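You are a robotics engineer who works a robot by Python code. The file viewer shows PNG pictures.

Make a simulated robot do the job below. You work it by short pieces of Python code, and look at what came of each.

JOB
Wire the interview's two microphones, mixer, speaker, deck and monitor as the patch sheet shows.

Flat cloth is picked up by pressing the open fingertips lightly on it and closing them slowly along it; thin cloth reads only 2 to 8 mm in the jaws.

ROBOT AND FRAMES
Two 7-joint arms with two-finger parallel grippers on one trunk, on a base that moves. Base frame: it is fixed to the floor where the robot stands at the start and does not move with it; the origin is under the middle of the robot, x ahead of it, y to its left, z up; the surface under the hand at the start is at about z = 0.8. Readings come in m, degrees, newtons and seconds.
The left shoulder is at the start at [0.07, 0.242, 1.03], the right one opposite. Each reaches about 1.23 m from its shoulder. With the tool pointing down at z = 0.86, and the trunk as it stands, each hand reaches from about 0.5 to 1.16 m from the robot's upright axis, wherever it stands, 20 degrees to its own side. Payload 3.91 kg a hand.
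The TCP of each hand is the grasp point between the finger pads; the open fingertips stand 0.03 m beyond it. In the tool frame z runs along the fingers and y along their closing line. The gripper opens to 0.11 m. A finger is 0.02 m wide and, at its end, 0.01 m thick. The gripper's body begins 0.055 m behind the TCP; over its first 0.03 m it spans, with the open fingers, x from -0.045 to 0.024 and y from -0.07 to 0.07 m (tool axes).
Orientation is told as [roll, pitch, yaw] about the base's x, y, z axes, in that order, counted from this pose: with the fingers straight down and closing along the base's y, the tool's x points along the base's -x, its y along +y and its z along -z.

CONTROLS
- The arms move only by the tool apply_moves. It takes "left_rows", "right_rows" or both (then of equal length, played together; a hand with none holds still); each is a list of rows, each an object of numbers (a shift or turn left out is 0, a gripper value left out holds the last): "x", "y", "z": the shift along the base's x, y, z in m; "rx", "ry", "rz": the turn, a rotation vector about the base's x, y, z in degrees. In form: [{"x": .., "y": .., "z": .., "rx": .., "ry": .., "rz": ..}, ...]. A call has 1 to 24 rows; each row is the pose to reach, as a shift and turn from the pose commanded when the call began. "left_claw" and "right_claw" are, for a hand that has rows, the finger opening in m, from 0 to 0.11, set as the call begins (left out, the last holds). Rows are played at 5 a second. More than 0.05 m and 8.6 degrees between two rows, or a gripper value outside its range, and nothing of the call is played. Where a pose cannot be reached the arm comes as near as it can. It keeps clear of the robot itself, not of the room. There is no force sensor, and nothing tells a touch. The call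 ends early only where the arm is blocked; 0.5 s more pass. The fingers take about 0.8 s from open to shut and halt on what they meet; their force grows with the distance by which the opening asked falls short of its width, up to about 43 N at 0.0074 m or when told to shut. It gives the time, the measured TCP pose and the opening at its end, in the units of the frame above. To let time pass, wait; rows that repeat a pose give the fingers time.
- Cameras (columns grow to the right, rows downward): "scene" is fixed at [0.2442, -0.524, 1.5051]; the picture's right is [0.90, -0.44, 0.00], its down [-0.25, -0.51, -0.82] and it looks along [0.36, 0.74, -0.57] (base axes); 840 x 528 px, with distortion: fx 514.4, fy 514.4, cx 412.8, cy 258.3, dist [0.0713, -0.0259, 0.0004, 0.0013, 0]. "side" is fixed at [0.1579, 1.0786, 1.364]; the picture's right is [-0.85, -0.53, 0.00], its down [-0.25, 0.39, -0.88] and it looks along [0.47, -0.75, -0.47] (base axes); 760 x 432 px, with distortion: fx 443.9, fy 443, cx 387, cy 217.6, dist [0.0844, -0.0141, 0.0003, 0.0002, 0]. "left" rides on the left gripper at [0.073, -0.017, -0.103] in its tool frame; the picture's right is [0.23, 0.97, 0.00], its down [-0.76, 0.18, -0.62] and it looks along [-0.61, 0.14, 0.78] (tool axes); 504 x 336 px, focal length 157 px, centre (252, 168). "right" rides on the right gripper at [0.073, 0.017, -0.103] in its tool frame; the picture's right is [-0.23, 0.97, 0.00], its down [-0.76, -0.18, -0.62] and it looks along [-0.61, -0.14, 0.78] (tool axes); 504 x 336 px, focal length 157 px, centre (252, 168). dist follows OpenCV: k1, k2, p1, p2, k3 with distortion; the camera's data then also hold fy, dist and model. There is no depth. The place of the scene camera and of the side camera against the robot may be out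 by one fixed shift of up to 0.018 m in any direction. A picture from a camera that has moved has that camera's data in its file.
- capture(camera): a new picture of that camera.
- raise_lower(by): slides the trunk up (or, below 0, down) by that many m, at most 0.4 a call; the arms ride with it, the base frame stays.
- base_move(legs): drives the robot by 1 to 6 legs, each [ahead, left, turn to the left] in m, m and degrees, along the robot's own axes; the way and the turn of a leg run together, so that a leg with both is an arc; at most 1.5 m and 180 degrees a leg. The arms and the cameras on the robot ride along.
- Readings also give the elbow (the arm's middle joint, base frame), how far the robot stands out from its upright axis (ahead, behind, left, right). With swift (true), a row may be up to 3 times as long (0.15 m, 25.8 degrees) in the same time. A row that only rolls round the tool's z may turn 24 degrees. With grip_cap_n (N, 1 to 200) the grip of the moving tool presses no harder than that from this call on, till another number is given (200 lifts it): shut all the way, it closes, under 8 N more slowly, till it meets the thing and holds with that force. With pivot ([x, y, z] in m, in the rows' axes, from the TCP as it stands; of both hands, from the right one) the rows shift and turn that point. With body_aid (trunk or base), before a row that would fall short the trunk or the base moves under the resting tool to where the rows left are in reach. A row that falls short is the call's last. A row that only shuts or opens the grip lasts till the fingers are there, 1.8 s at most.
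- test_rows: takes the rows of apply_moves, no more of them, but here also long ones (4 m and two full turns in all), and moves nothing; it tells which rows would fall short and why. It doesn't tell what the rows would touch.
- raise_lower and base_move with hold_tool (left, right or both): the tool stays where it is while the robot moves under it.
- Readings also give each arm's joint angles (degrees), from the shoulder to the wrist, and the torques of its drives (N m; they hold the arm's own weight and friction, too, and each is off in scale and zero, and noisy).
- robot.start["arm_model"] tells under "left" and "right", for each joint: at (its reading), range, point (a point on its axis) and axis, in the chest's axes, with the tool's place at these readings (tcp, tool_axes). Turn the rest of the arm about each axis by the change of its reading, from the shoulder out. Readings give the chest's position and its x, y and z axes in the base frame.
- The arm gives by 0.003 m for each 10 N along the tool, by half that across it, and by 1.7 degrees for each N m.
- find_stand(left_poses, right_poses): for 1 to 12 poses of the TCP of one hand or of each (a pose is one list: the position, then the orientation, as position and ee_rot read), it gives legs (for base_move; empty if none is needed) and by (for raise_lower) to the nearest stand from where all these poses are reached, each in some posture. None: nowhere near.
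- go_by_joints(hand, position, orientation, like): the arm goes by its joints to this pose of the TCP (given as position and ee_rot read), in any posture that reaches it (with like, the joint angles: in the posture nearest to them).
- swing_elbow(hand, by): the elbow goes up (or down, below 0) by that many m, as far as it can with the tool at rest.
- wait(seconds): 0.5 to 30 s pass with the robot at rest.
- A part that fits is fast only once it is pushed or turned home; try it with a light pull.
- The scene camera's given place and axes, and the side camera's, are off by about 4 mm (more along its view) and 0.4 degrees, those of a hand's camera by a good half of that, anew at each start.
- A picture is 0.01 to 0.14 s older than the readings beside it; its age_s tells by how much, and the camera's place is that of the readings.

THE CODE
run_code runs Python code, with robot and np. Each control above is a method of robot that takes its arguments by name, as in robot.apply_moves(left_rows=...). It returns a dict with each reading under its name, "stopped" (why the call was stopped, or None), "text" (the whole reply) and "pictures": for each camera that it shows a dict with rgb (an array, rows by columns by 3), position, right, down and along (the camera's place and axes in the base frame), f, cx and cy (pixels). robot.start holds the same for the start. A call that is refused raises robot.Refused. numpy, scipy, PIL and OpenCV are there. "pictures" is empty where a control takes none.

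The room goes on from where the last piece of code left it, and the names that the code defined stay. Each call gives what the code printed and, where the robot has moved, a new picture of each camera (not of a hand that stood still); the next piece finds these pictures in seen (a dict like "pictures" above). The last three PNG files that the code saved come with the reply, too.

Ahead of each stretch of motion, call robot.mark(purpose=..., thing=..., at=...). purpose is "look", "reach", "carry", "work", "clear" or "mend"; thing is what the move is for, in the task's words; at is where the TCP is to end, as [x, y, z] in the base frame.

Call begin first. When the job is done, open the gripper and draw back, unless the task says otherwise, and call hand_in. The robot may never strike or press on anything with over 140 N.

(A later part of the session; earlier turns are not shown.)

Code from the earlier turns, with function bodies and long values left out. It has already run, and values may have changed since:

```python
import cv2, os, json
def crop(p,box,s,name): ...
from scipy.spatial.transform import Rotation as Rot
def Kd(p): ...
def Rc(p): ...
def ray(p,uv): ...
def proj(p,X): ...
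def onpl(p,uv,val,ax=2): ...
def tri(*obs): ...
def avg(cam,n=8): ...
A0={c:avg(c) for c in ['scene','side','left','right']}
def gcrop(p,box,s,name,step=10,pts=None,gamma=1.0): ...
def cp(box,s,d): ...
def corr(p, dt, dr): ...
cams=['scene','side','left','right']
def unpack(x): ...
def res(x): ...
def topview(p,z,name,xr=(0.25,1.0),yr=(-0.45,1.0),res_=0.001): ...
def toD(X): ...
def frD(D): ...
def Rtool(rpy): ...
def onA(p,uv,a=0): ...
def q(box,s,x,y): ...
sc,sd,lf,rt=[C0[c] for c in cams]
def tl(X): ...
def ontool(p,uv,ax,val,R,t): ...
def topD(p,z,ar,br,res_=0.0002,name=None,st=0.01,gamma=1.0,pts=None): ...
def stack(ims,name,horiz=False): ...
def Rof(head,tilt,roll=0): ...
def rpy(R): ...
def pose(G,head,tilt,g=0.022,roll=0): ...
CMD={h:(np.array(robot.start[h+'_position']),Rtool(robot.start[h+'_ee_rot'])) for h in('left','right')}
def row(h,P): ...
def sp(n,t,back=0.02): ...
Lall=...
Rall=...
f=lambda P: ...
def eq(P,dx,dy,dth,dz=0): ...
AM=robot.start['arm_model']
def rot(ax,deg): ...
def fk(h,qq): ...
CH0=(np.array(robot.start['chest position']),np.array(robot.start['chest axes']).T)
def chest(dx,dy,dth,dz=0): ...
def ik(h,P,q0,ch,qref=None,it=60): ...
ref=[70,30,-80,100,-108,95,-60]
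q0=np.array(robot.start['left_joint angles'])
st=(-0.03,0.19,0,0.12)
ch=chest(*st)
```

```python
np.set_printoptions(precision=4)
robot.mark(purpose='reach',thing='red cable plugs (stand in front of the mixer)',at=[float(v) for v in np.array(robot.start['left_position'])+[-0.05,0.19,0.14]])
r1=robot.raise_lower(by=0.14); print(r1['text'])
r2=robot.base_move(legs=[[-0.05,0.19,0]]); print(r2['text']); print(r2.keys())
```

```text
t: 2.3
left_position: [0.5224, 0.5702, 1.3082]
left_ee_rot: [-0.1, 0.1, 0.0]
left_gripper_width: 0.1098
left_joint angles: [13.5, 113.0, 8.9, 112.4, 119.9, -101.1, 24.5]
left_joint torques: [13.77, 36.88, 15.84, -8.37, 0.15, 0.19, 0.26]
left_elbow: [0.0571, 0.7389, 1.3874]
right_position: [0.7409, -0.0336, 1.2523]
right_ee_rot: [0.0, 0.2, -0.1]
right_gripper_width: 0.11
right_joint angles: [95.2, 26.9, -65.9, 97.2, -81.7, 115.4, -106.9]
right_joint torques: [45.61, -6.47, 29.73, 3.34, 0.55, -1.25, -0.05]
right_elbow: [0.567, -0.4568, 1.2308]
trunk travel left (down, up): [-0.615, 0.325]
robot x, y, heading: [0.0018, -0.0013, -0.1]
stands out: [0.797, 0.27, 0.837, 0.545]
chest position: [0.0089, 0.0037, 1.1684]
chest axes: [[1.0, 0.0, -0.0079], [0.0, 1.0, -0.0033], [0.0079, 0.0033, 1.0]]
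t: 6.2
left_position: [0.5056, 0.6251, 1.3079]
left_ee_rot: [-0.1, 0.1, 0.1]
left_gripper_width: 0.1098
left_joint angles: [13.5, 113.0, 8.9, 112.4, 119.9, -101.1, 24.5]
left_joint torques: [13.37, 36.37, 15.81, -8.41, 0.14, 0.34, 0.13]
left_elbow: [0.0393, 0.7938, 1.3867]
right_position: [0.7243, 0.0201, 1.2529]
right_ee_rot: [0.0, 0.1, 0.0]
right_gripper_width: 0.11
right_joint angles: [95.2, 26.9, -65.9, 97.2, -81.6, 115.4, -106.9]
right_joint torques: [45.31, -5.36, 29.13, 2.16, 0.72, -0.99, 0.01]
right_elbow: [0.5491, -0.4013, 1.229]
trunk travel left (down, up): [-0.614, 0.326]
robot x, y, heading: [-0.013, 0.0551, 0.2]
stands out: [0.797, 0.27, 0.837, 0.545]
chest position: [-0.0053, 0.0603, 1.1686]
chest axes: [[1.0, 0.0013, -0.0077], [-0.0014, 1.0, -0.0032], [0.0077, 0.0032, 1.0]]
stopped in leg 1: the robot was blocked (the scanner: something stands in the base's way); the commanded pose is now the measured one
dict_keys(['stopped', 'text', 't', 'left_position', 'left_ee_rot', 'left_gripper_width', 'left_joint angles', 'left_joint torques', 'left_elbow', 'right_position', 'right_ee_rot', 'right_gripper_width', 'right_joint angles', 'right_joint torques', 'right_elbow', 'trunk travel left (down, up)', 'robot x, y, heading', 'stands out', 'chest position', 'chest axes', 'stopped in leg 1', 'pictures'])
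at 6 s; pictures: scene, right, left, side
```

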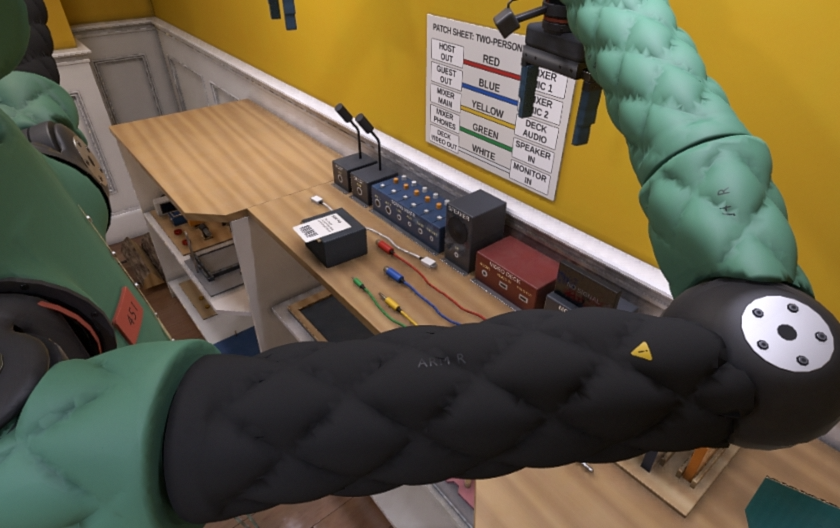

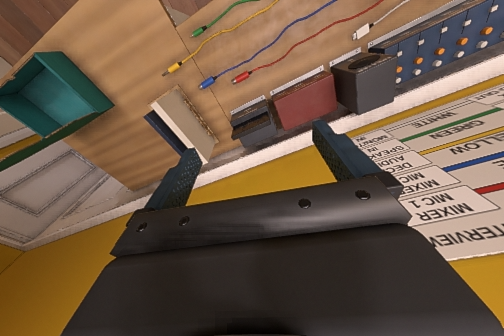

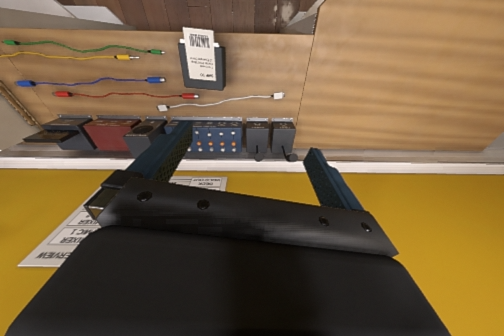

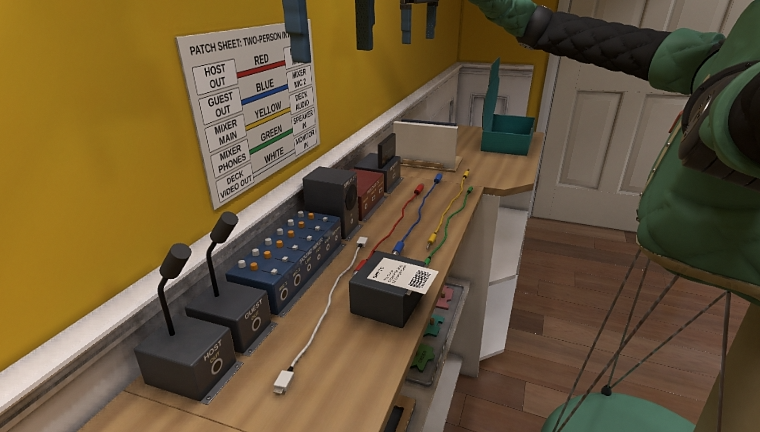

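```python
def sync(r,hands=('left','right')):
    for h in hands: CMD[h]=(np.array(r[h+'_position']),Rtool(r[h+'_ee_rot']))
sync(r2); LAST=r2
bx,by=-0.013,0.0551
def eq2(P,dth):
    Rz=rot([0,0,1],-dth); c=np.array([bx,by,0]); return Rz@(P[0]-c)+c,Rz@P[1]
for dth in (0,6,10,14):
    print(dth)
    for Q in ([Rall[0],pose((-0.07,0.38,0.90),0,15),pose((-0.07,0.44,0.84),0,15),Rall[1]],[Rall[2],Rall[3]],Rall[4:6],Rall[6:]):
        print('   ',robot.test_rows(right_rows=[row('right',eq2(P,dth)) for P in Q])['text'][:160])
    ch=chest(bx,by,dth,0.14)
    for h,Ps in(('left',[Lall[i] for i in(1,2,5,6,8)]),('right',[Rall[i] for i in(1,4,5,8)])):
      for P in Ps:
        qq,e,el=ik(h,P,ref,ch,ref); print('      ',h,np.round(qq),round(e,3),toD(el))
A1={c:avg(c) for c in cams}
gcrop(A1['side'],(500,200,760,432),4,'a.png',gamma=0.7,step=20)
```

```text
0
    right hand would fall short: row 3, 4 (row 3: joint 2 at its end (1 is at the shoulder); short by 0.014 m and 0.0 degrees; no clear posture reaches the last pos
    every row is in reach
    every row is in reach
    every row is in reach
       left [  68.   90.  -82.  103. -100.   62. -152.] 0.0 [-0.5279  0.8007  1.1614]
       left [  65.   52.  -78.  121. -110.  105.  -11.] 0.0 [-0.2656  0.6024  1.0223]
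       left [  76.   31.  -87.  103. -117.   87.  -96.] 0.0 [-0.1641  0.4204  1.0562]
       left [  65.   42.  -81.  123. -110.  113.    1.] 0.0 [-0.2267  0.5271  0.9927]
       left [  64.   55.  -81.  130. -111.  112.   -4.] 0.0 [-0.2839  0.6241  1.0222]
       right [  77.  -22.  -91.   56. -116.   83. -108.] 0.086 [-0.2627 -0.0638  1.0617]
       right [  72.   -5.  -85.   78. -116.  106.  -27.] 0.0 [-0.2613 -0.2244  1.0065]
       right [  76.   36.  -86.  102. -114.   79. -125.] 0.0 [-0.399 -0.568  1.062]
       right [  67.   40.  -84.  122. -118.  112.  -23.] 0.0 [-0.4459 -0.5906  1.0037]
6
    every row is in reach
    every row is in reach
    every row is in reach
    every row is in reach
       left [  68.   82.  -79.  101. -102.   66. -152.] 0.0 [-0.5332  0.8051  1.1324]
       left [  66.   44.  -79.  117. -111.  107.  -13.] 0.0 [-0.2829  0.5975  1.007 ]
       left [  77.   23.  -88.   99. -117.   87.  -98.] 0.0 [-0.1841  0.4163  1.0557]
       left [  66.   35.  -82.  120. -110.  114.   -1.] 0.0 [-0.2461  0.5254  0.9864]
       left [  65.   47.  -82.  127. -112.  113.   -7.] 0.0 [-0.3025  0.6214  1.0051]
       right [  78.  -19.  -90.   61. -116.   84. -105.] 0.0 [-0.2442 -0.0304  1.066 ]
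       right [  72.    3.  -84.   82. -115.  107.  -24.] 0.0 [-0.2373 -0.2347  1.0026]
       right [  75.   43.  -85.  106. -114.   79. -123.] 0.0 [-0.3859 -0.5786  1.0653]
       right [  66.   47.  -83.  125. -117.  111.  -21.] 0.0 [-0.4286 -0.5984  1.0129]
10
    every row is in reach
    every row is in reach
    every row is in reach
    every row is in reach
       left [  68.   76.  -78.   99. -104.   68. -153.] 0.0 [-0.5366  0.8051  1.1144]
       left [  67.   39.  -80.  115. -112.  108.  -15.] 0.0 [-0.295   0.5935  0.9998]
       left [  77.   18.  -89.   96. -117.   86.  -99.] 0.0 [-0.1984  0.4129  1.0558]
       left [  67.   31.  -84.  118. -111.  114.   -3.] 0.001 [-0.2591  0.524   0.9856]
       left [  66.   42.  -83.  124. -113.  114.   -8.] 0.0 [-0.3145  0.6191  0.9995]
       right [  78.  -14.  -90.   64. -116.   84. -102.] 0.0 [-0.224  -0.0373  1.0649]
       right [  71.    7.  -83.   85. -114.  107.  -22.] 0.0 [-0.2216 -0.2406  1.0005]
       right [  74.   49.  -84.  108. -115.   79. -122.] 0.0 [-0.378  -0.5845  1.0687]
       right [  65.   52.  -82.  127. -116.  111.  -19.] 0.0 [-0.4175 -0.6028  1.0218]
14
    every row is in reach
    every row is in reach
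    every row is in reach
    every row is in reach
       left [  69.   70.  -78.   97. -105.   70. -154.] 0.0 [-0.5397  0.8031  1.099 ]
       left [  67.   34.  -80.  113. -113.  108.  -16.] 0.0 [-0.3075  0.589   0.9945]
       left [  78.   14.  -89.   93. -117.   86. -101.] 0.0 [-0.2133  0.4089  1.0561]
       left [  68.   26.  -85.  115. -111.  114.   -5.] 0.001 [-0.273   0.5221  0.985 ]
       left [  67.   38.  -84.  122. -113.  114.  -10.] 0.001 [-0.3262  0.6166  0.9979]
       right [  78.   -9.  -90.   68. -116.   85. -100.] 0.0 [-0.2042 -0.043   1.0638]
       right [  71.   12.  -82.   88. -114.  107.  -20.] 0.0 [-0.2063 -0.2458  0.9989]
       right [  73.   54.  -83.  110. -115.   79. -121.] 0.0 [-0.3709 -0.5894  1.0735]
       right [  64.   57.  -82.  129. -116.  109.  -18.] 0.0 [-0.4067 -0.6065  1.0332]
at 6 s; pictures: scene, side, a.png
```

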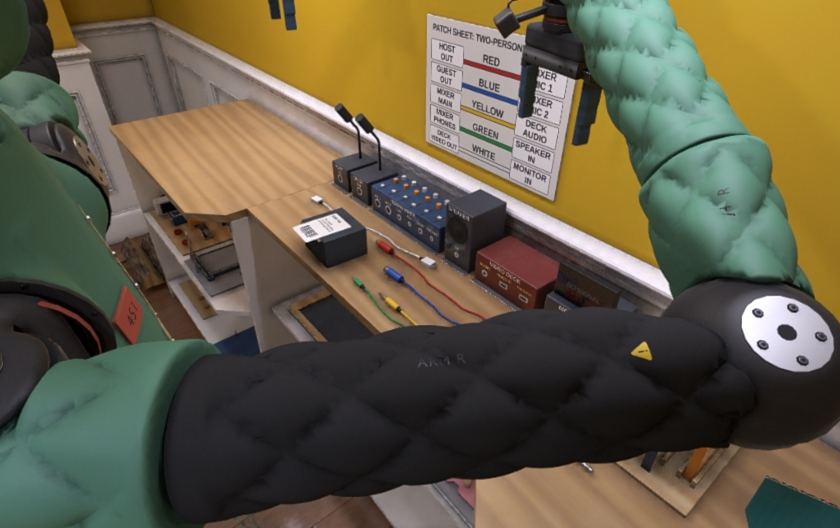

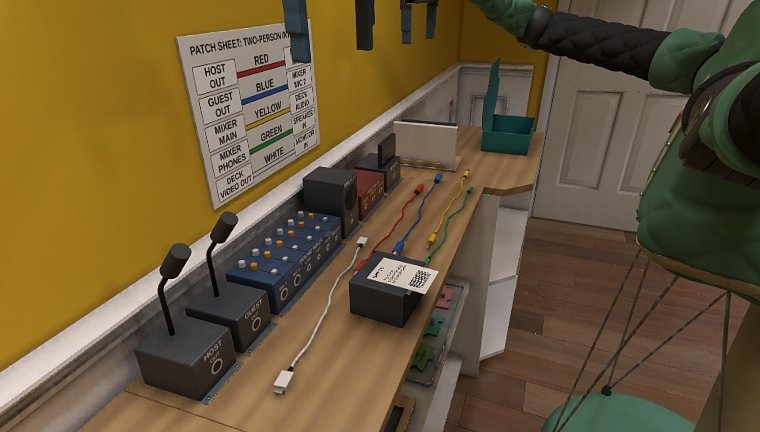

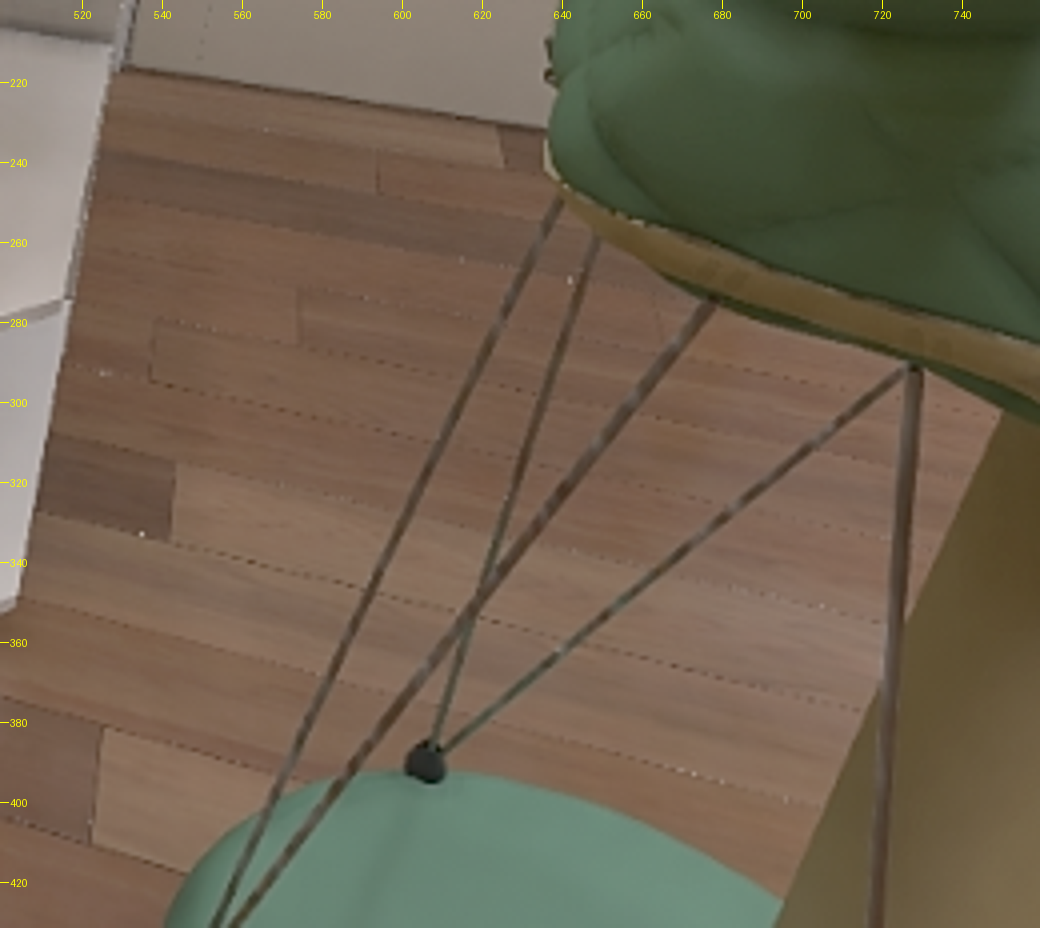

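```python
robot.mark(purpose='reach',thing='red cable plugs (face the desk squarely)',at=[0.40,0.705,1.308])
r=robot.base_move(legs=[[0.02,-0.015,12]]); print(r['text']); sync(r); LAST=r
```

```text
t: 7.7
left_position: [0.3982, 0.7088, 1.3077]
left_ee_rot: [-0.2, 0.2, 12.1]
left_gripper_width: 0.1098
left_joint angles: [13.5, 113.0, 8.9, 112.4, 119.9, -101.1, 24.4]
left_joint torques: [13.06, 37.37, 16.35, -8.51, 0.32, 0.47, -0.03]
left_elbow: [-0.0922, 0.7753, 1.387]
right_position: [0.7364, 0.1632, 1.2531]
right_ee_rot: [-0.2, 0.1, 12.2]
right_gripper_width: 0.11
right_joint angles: [95.2, 26.9, -65.9, 97.2, -81.7, 115.4, -106.9]
right_joint torques: [46.42, -4.8, 29.32, 1.85, 0.76, -1.2, -0.15]
right_elbow: [0.6563, -0.2897, 1.2292]
trunk travel left (down, up): [-0.614, 0.326]
robot x, y, heading: [0.0076, 0.0418, 11.9]
stands out: [0.797, 0.27, 0.838, 0.544]
chest position: [0.0153, 0.0481, 1.1683]
chest axes: [[0.9779, 0.2091, -0.0079], [-0.2091, 0.9779, -0.0037], [0.0069, 0.0053, 1.0]]
at 8 s; pictures: scene, right, left, side
```

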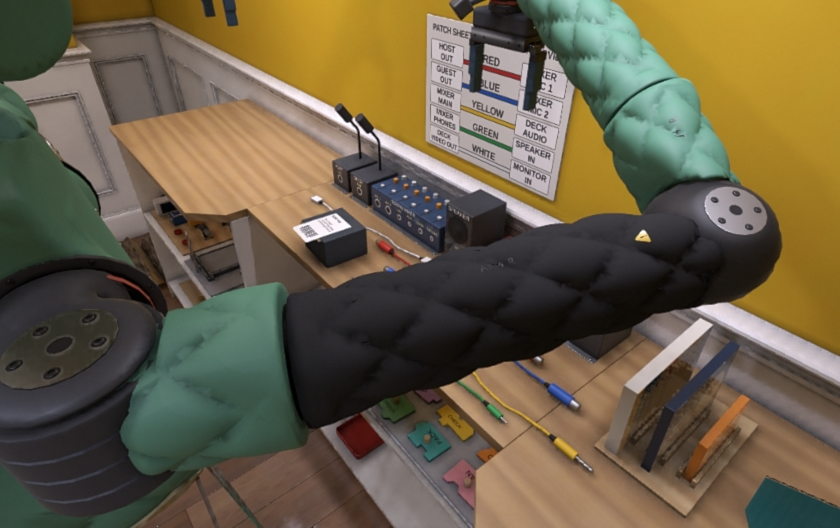

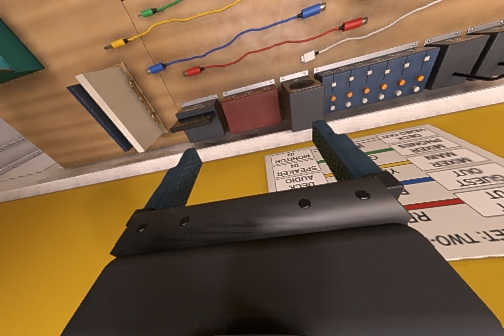

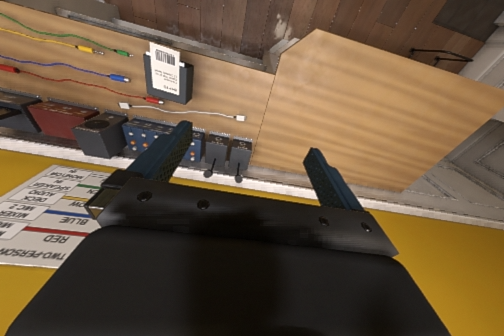

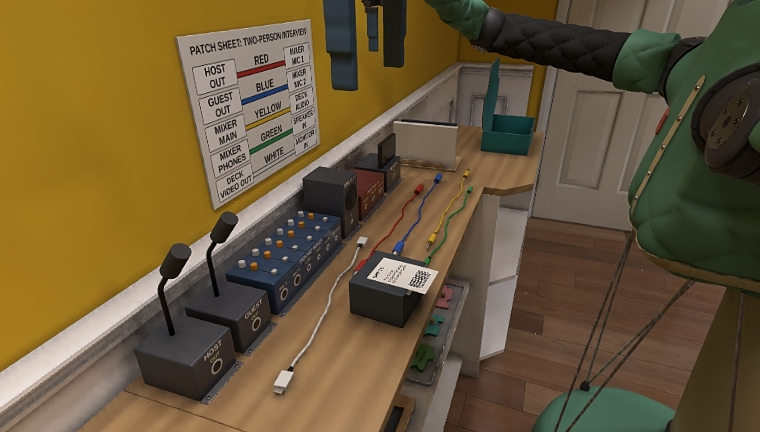

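```python
A2={c:avg(c) for c in cams}
def chest_now(r): return np.array(r['chest position']),np.array(r['chest axes']).T
ch=chest_now(LAST); q0=np.array(LAST['left_joint angles'])
for G,hd,j3 in [((-0.10,0.29,0.97),90,-95),((-0.13,0.31,0.99),90,-95),((-0.16,0.33,1.0),90,-95),((-0.16,0.35,1.0),80,-95),((-0.2,0.38,1.0),75,-95)]:
    P=pose(G,hd,15); q1,e,el=ik('left',P,ref,ch,[80,40,j3,110,-100,95,-20])
    T0=ch[0]+ch[1]@fk('left',q0)[0]; u=(P[0]-T0)/np.linalg.norm(P[0]-T0); D=[];Am=[];Z=[];B=[]
    for s_ in np.linspace(0,1,41):
        t,R,pts,axs=fk('left',q0+(q1-q0)*s_); T=ch[0]+ch[1]@t; R=ch[1]@R
        D.append(np.linalg.norm((T-T0)-u*((T-T0)@u)))
        K=toD(np.array([T+R@np.array(k) for k in [(0,0.065,0.03),(0,-0.065,0.03),(0.1,-0.017,-0.11),(-0.045,0,-0.08)]])); Am.append(K[:,0].max()); Z.append(K[:,2].min());B.append(K[:,1].min())
    print(G,hd,np.round(q1),round(e,4),toD(el),'dev',round(max(D),3),'amax',round(max(Am),3),'z there',round(Z[np.argmax(Am)],3),'zmin',round(min(Z),3),'bmin',round(min(B),3))
```

```text
(-0.1, 0.29, 0.97) 90 [ 91.  51. -90. 117. -96. 104. -24.] 0.0 [-0.3342  0.6775  1.1727] dev 0.231 amax 0.018 z there 1.213 zmin 0.952 bmin 0.159
(-0.13, 0.31, 0.99) 90 [ 92.  54. -89. 121. -94. 105. -24.] 0.0 [-0.3595  0.6998  1.1798] dev 0.221 amax 0.002 z there 1.226 zmin 0.971 bmin 0.179
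(-0.16, 0.33, 1.0) 90 [ 92.  58. -88. 125. -93. 106. -24.] 0.0 [-0.3867  0.7209  1.1823] dev 0.212 amax -0.011 z there 1.237 zmin 0.982 bmin 0.199
(-0.16, 0.35, 1.0) 80 [ 92.  61. -88. 126. -96. 105. -36.] 0.0 [-0.4079  0.7356  1.182 ] dev 0.208 amax -0.018 z there 1.247 zmin 0.985 bmin 0.218
(-0.2, 0.38, 1.0) 75 [ 92.  67. -88. 132. -96. 104. -41.] 0.0 [-0.4567  0.7642  1.1794] dev 0.195 amax -0.034 z there 1.261 zmin 0.987 bmin 0.248
at 8 s; pictures: none, as the robot has not moved
```

```python
P=pose((-0.21,0.385,1.0),72,15); q1,e,el=ik('left',P,ref,ch,[80,40,-95,110,-100,95,-20]); print(q1)
fl=lambda v:[float(x) for x in v]
robot.mark(purpose='reach',thing='red cable, left plug',at=fl(pose((-0.089,0.277,0.812),90,15)[0]))
try:
    r=robot.go_by_joints(hand='left',position=fl(P[0]),orientation=fl(rpy(P[1])),like=fl(q1)); print(r['text']); LAST=r; CMD['left']=P; print(P[0],rpy(P[1]))
except robot.Refused as ex: print('refused',ex)
```

```text
[ 92.1078  68.1046 -87.5232 133.1855 -96.8173 103.6386 -44.1864]
t: 15.0
left_position: [0.4885, 0.4948, 1.0207]
left_ee_rot: [0.0, -15.1, 84.2]
left_gripper_width: 0.1098
left_joint angles: [96.1, 68.6, -91.1, 134.3, -96.0, 102.6, -43.4]
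left_joint torques: [27.19, -2.73, 15.74, -1.31, -0.03, 0.58, -0.07]
left_elbow: [0.1471, 0.8211, 1.1941]
right_position: [0.735, 0.1609, 1.2539]
right_ee_rot: [-0.1, 0.1, 12.1]
right_gripper_width: 0.11
right_joint angles: [95.3, 26.8, -65.7, 97.3, -81.6, 115.5, -106.6]
right_joint torques: [44.11, -5.75, 27.49, 2.74, 0.57, -1.32, 0.03]
right_elbow: [0.6563, -0.2897, 1.2292]
trunk travel left (down, up): [-0.614, 0.326]
robot x, y, heading: [0.0076, 0.0417, 11.8]
stands out: [0.797, 0.27, 0.814, 0.546]
chest position: [0.0165, 0.0461, 1.1679]
chest axes: [[0.978, 0.2082, -0.0091], [-0.2083, 0.9781, -0.0023], [0.0084, 0.0042, 1.0]]
[0.4885 0.4939 1.0213] [ -0.   -15.    84.19]
at 15 s; pictures: scene, left, side
```

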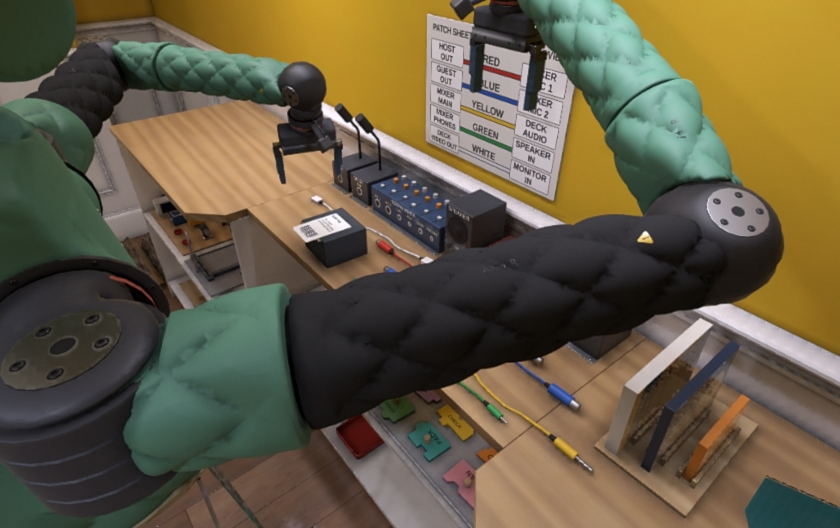

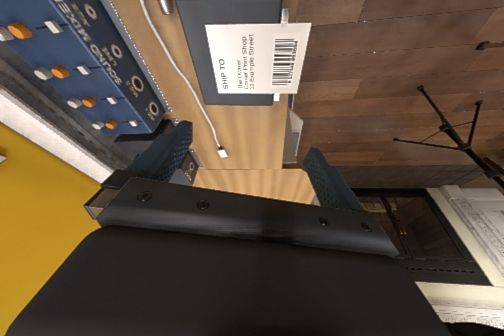

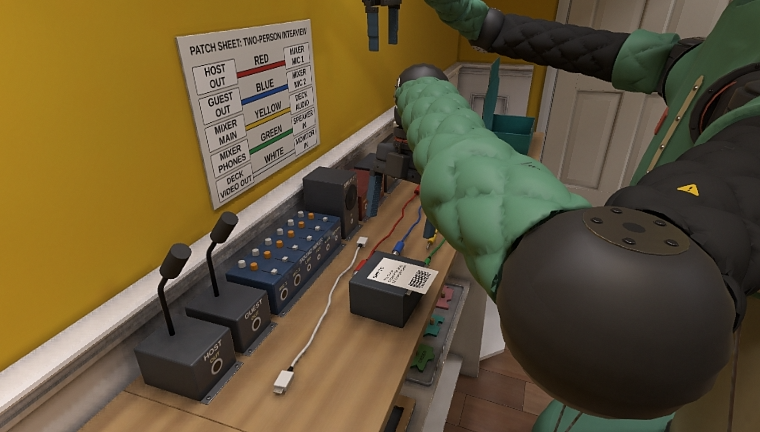

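```python
A3={c:avg(c) for c in cams}
p=A3['left']
for uv in [(420,88),(395,139),(483,46)]: X=onpl(p,uv,0.01); print(uv,X,toD(X))
for uv in [(463,146),(484,163),(503,178)]:
    for z in (0.1,0.2,0.3,0.4,0.5): print(uv,z,onpl(p,uv,z))
gcrop(p,(340,0,504,260),5,'a.png',gamma=0.6,step=20)
gcrop(A2['left'],(330,0,504,130),7,'b.png',gamma=0.6,step=20)
for A,rr in ((A0,robot.start),(A1,r2),(A3,LAST)):
  for h in('left','right'):
    R=Rtool(rr[h+'_ee_rot']); print(h,R.T@(A[h]['position']-np.array(rr[h+'_position'])),(Rc(A[h])@R).ravel())
```

```text
(420, 88) [-0.5853  0.775   0.01  ] [-1.2021  0.8811  0.01  ]
(395, 139) [-0.7858  1.1891  0.01  ] [-1.3106  1.3282  0.01  ]
(483, 46) [-0.6942  0.5343  0.01  ] [-1.3593  0.6688  0.01  ]
(463, 146) 0.1 [-1.2442  1.1003  0.1   ]
(463, 146) 0.2 [-1.0707  1.0299  0.2   ]
(463, 146) 0.3 [-0.8971  0.9596  0.3   ]
(463, 146) 0.4 [-0.7236  0.8893  0.4   ]
(463, 146) 0.5 [-0.5501  0.819   0.5   ]
(484, 163) 0.1 [-1.6395  1.2449  0.1   ]
(484, 163) 0.2 [-1.4266  1.1601  0.2   ]
(484, 163) 0.3 [-1.2136  1.0754  0.3   ]
(484, 163) 0.4 [-1.0007  0.9906  0.4   ]
(484, 163) 0.5 [-0.7878  0.9059  0.5   ]
(503, 178) 0.1 [-2.0721  1.4008  0.1   ]
(503, 178) 0.2 [-1.816   1.3005  0.2   ]
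(503, 178) 0.3 [-1.56    1.2002  0.3   ]
(503, 178) 0.4 [-1.3039  1.0999  0.4   ]
(503, 178) 0.5 [-1.0478  0.9996  0.5   ]
left [ 0.0736 -0.0164 -0.1045] [ 0.2283  0.9736 -0.0004 -0.7608  0.1782 -0.6239 -0.6075  0.1428  0.7814]
right [ 0.0729  0.0158 -0.1036] [-0.226   0.9741  0.0003 -0.7622 -0.1767 -0.6227 -0.6066 -0.141   0.7824]
left [ 0.0726 -0.0164 -0.1043] [ 0.2273  0.9738  0.0013 -0.7611  0.1786 -0.6235 -0.6074  0.1408  0.7818]
right [ 0.0717  0.0185 -0.1043] [-0.2247  0.9745  0.002  -0.7616 -0.1743 -0.6242 -0.608  -0.1417  0.7812]
left [ 0.0737 -0.0171 -0.1048] [ 0.2272  0.9738  0.0009 -0.7627  0.1786 -0.6216 -0.6055  0.1406  0.7833]
right [ 0.0703  0.0182 -0.1037] [-0.2283  0.9736  0.0002 -0.7611 -0.1784 -0.6236 -0.6071 -0.1425  0.7818]
at 15 s; pictures: a.png, b.png
```

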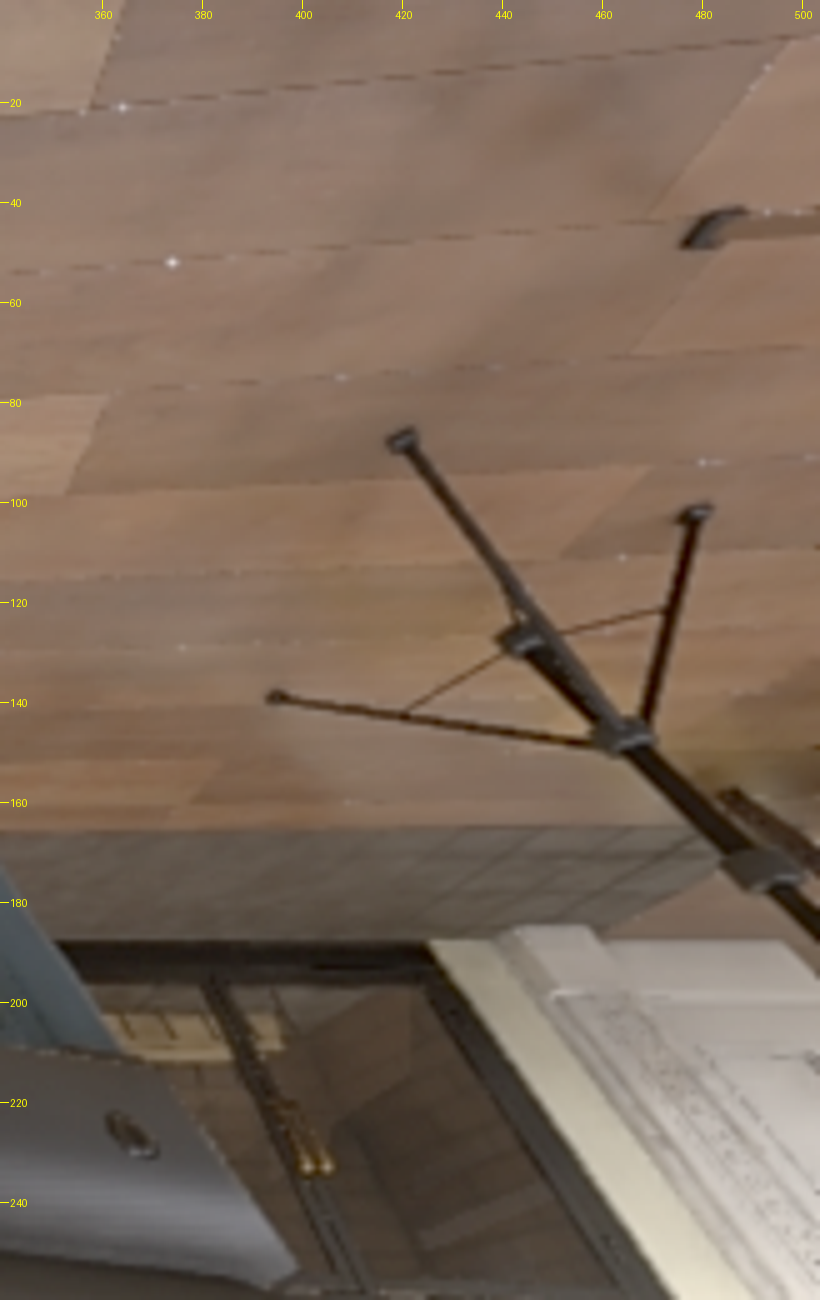

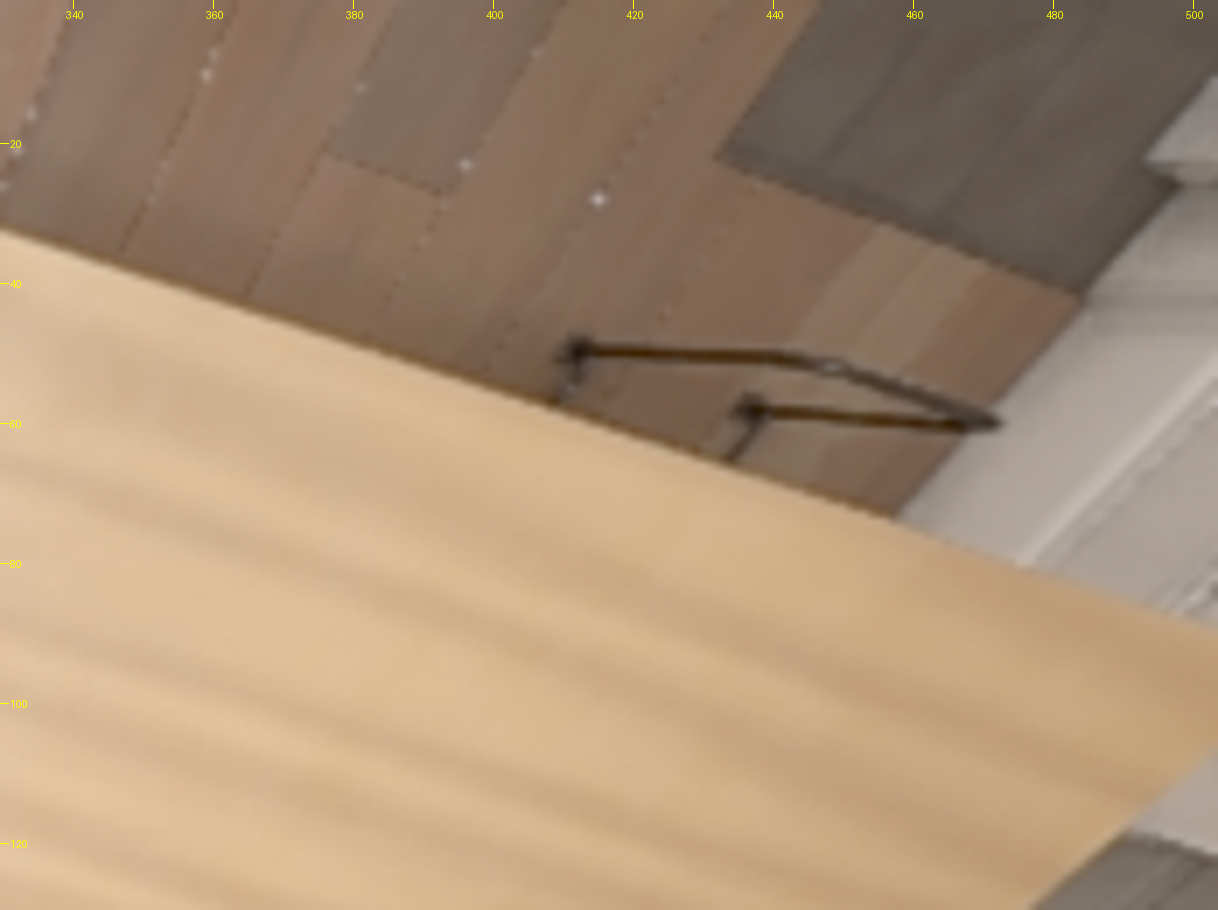

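```python
from scipy.interpolate import CubicSpline, PchipInterpolator
from scipy.spatial.transform import RotationSpline, Slerp
def path(P0,Ps,n=None,vmax=0.042,wmax=7.8,us=None):
    """smooth path through poses; returns function of u in 0..1"""
    Q=[P0]+list(Ps); d=[0]
    for a,b in zip(Q[:-1],Q[1:]):
        d.append(d[-1]+max(np.linalg.norm(b[0]-a[0])/vmax,np.degrees(Rot.from_matrix(b[1]@a[1].T).magnitude())/wmax,1e-3))
    u=np.array(d)/d[-1] if us is None else np.array(us)
    pos=PchipInterpolator(u,np.array([toD(p[0]) for p in Q]))
    rv=PchipInterpolator(u,np.array([Rot.from_matrix(p[1]@P0[1].T).as_rotvec() for p in Q]))
    return (lambda s:(frD(pos(s)),Rot.from_rotvec(rv(s)).as_matrix()@P0[1])),d[-1]
def ease(n,ramp=0.3):
    t=np.linspace(0,1,401); v=np.minimum(1,np.minimum(t,1-t)/ramp); v=np.sin(v*np.pi/2)**2
    s=np.cumsum(v); s/=s[-1]; return np.interp(np.arange(1,n+1)/n,t,s)
def okrows(P0,L):
    for a,b in zip([P0]+L[:-1],L):
        if np.linalg.norm(b[0]-a[0])>0.048 or np.degrees(Rot.from_matrix(b[1]@a[1].T).magnitude())>8.4: return False
    return True
def plan(left=None,right=None,n=None,us=None):
    F={h:path(CMD[h],Ps,us=(us or {}).get(h)) for h,Ps in(('left',left),('right',right)) if Ps}
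    n0=n or max(3,int(np.ceil(max(f[1] for f in F.values())*1.3)))
    for ramp in (0.3,0.2,0.12):
      for n_ in range(min(n0,24),25):
        Ls={h:[F[h][0](s) for s in ease(n_,ramp)] for h in F}
        if all(okrows(CMD[h],Ls[h]) for h in F): return Ls
    raise ValueError('too long')
LOG=[]
def brief(r):
    s='t %.1f stopped %s'%(r['t'],r['stopped'])
    for h in('left','right'):
        p=np.array(r[h+'_position']); R=Rtool(r[h+'_ee_rot'])
        s+='\n %s tcpD %s err(mm) %s roterr %s w %.4f q %s elb %s'%(h,toD(p),np.round((toD(p)-toD(CMD[h][0]))*1000,1),np.round(np.degrees(Rot.from_matrix(R@CMD[h][1].T).as_rotvec()),1),r[h+'_gripper_width'],np.round(r[h+'_joint angles']).astype(int),np.round(toD(np.array(r[h+'_elbow'])),2))
    return s+'\n chest '+str(r['chest position'])
def run(Ls,test=True,quiet=False,**kw):
    global LAST
    rows={h+'_rows':[row(h,P) for P in Ls[h]] for h in Ls}
    if test:
        t=robot.test_rows(**rows)['text']
        if 'fall short' in t: print('NOT RUN:',t); return None
    r=robot.apply_moves(**rows,**kw); LAST=r; LOG.append(r)
    if r['stopped'] or 'short' in r['text']:
        print('!!',r['text'])
    if r['stopped']: sync(r,list(Ls))
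    else:
        for h in Ls: CMD[h]=Ls[h][-1]
    if not quiet: print(brief(r))
    return r
def move(left=None,right=None,n=None,us=None,**kw): return run(plan(left,right,n,us),**kw)
gL=pose((-0.089,0.277,0.85),90,15); gR=pose((-0.089,-0.162,0.85),-90,15)
robot.mark(purpose='reach',thing='red cable, both plugs',at=fl(pose((-0.089,0.277,0.812),90,15)[0]))
Ls=plan([pose((-0.10,0.283,0.925),87,15),gL],[pose((-0.089,-0.15,0.95),-80,13),gR])
for h in Ls: print(h,np.array([toD(P[0]) for P in Ls[h]]).round(3).tolist())
r=run(Ls,left_claw=0.036,right_claw=0.036)
```

```text
left [[-0.211, 0.379, 1.021], [-0.209, 0.377, 1.021], [-0.202, 0.37, 1.02], [-0.191, 0.36, 1.018], [-0.178, 0.347, 1.015], [-0.163, 0.333, 1.009], [-0.149, 0.32, 1.002], [-0.137, 0.309, 0.994], [-0.126, 0.299, 0.985], [-0.117, 0.29, 0.975], [-0.109, 0.284, 0.964], [-0.103, 0.279, 0.953], [-0.099, 0.276, 0.942], [-0.095, 0.274, 0.927], [-0.092, 0.273, 0.91], [-0.09, 0.272, 0.894], [-0.089, 0.271, 0.882], [-0.089, 0.271, 0.875], [-0.089, 0.271, 0.872], [-0.089, 0.271, 0.871]]
right [[-0.039, 0.004, 1.253], [-0.041, 0.0, 1.251], [-0.044, -0.007, 1.245], [-0.049, -0.019, 1.235], [-0.055, -0.035, 1.219], [-0.062, -0.052, 1.2], [-0.068, -0.068, 1.178], [-0.073, -0.082, 1.154], [-0.078, -0.096, 1.128], [-0.082, -0.108, 1.101], [-0.085, -0.118, 1.073], [-0.087, -0.128, 1.043], [-0.089, -0.136, 1.013], [-0.09, -0.143, 0.982], [-0.09, -0.149, 0.95], [-0.09, -0.152, 0.918], [-0.089, -0.155, 0.893], [-0.089, -0.156, 0.878], [-0.089, -0.156, 0.872], [-0.089, -0.156, 0.871]]
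t 20.1 stopped None
 left tcpD [-0.0895  0.2713  0.8714] err(mm) [-0.5 -0.1  0.1] roterr [ 0.2  0.  -0.3] w 0.0360 q [  85   49  -96  115 -104   96  -23] elb [-0.32  0.66  1.14]
 right tcpD [-0.0891 -0.157   0.8735] err(mm) [-0.1 -0.7  2.2] roterr [ 0.1  0.1 -0. ] w 0.0364 q [  90   44 -102  114 -101   93  -19] elb [-0.3  -0.56  1.16]
 chest [0.0179, 0.0453, 1.1709]
at 20 s; pictures: scene, right, left, side
```

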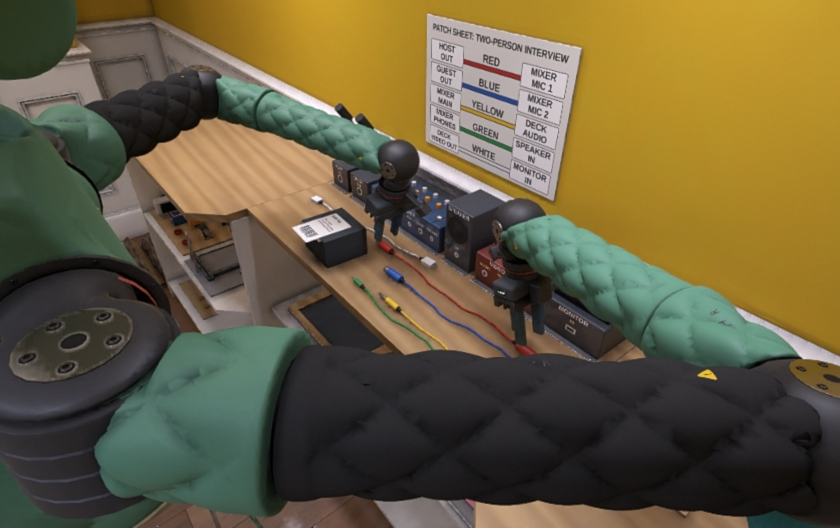

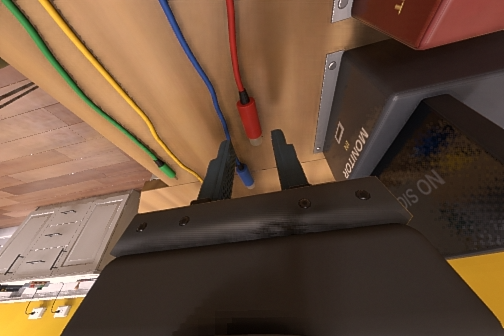

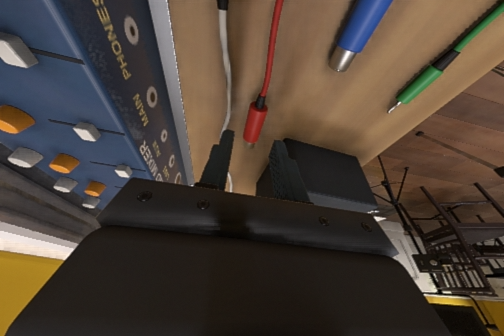

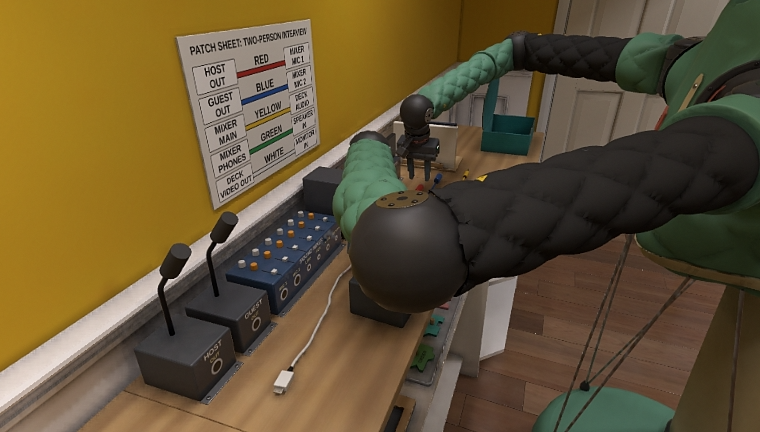

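```python
A4={c:avg(c,12) for c in cams}; R4=LAST
gcrop(A4['left'],(100,0,420,210),5,'a.png',gamma=0.7)
gcrop(A4['right'],(130,0,400,210),5.5,'b.png',gamma=0.7)
gcrop(A3['left'],(0,0,330,190),5,'c.png',gamma=0.7)
for h in('left','right'):
    R=Rtool(LAST[h+'_ee_rot']); print(h,R.T@(A4[h]['position']-np.array(LAST[h+'_position'])),CMD[h][1].T@(A4[h]['position']-CMD[h][0]))
```

```text
left [ 0.0732 -0.0176 -0.103 ] [ 0.0737 -0.0167 -0.1029]
right [ 0.0717  0.0183 -0.1031] [ 0.0702  0.0183 -0.1052]
at 20 s; pictures: a.png, b.png, c.png
```

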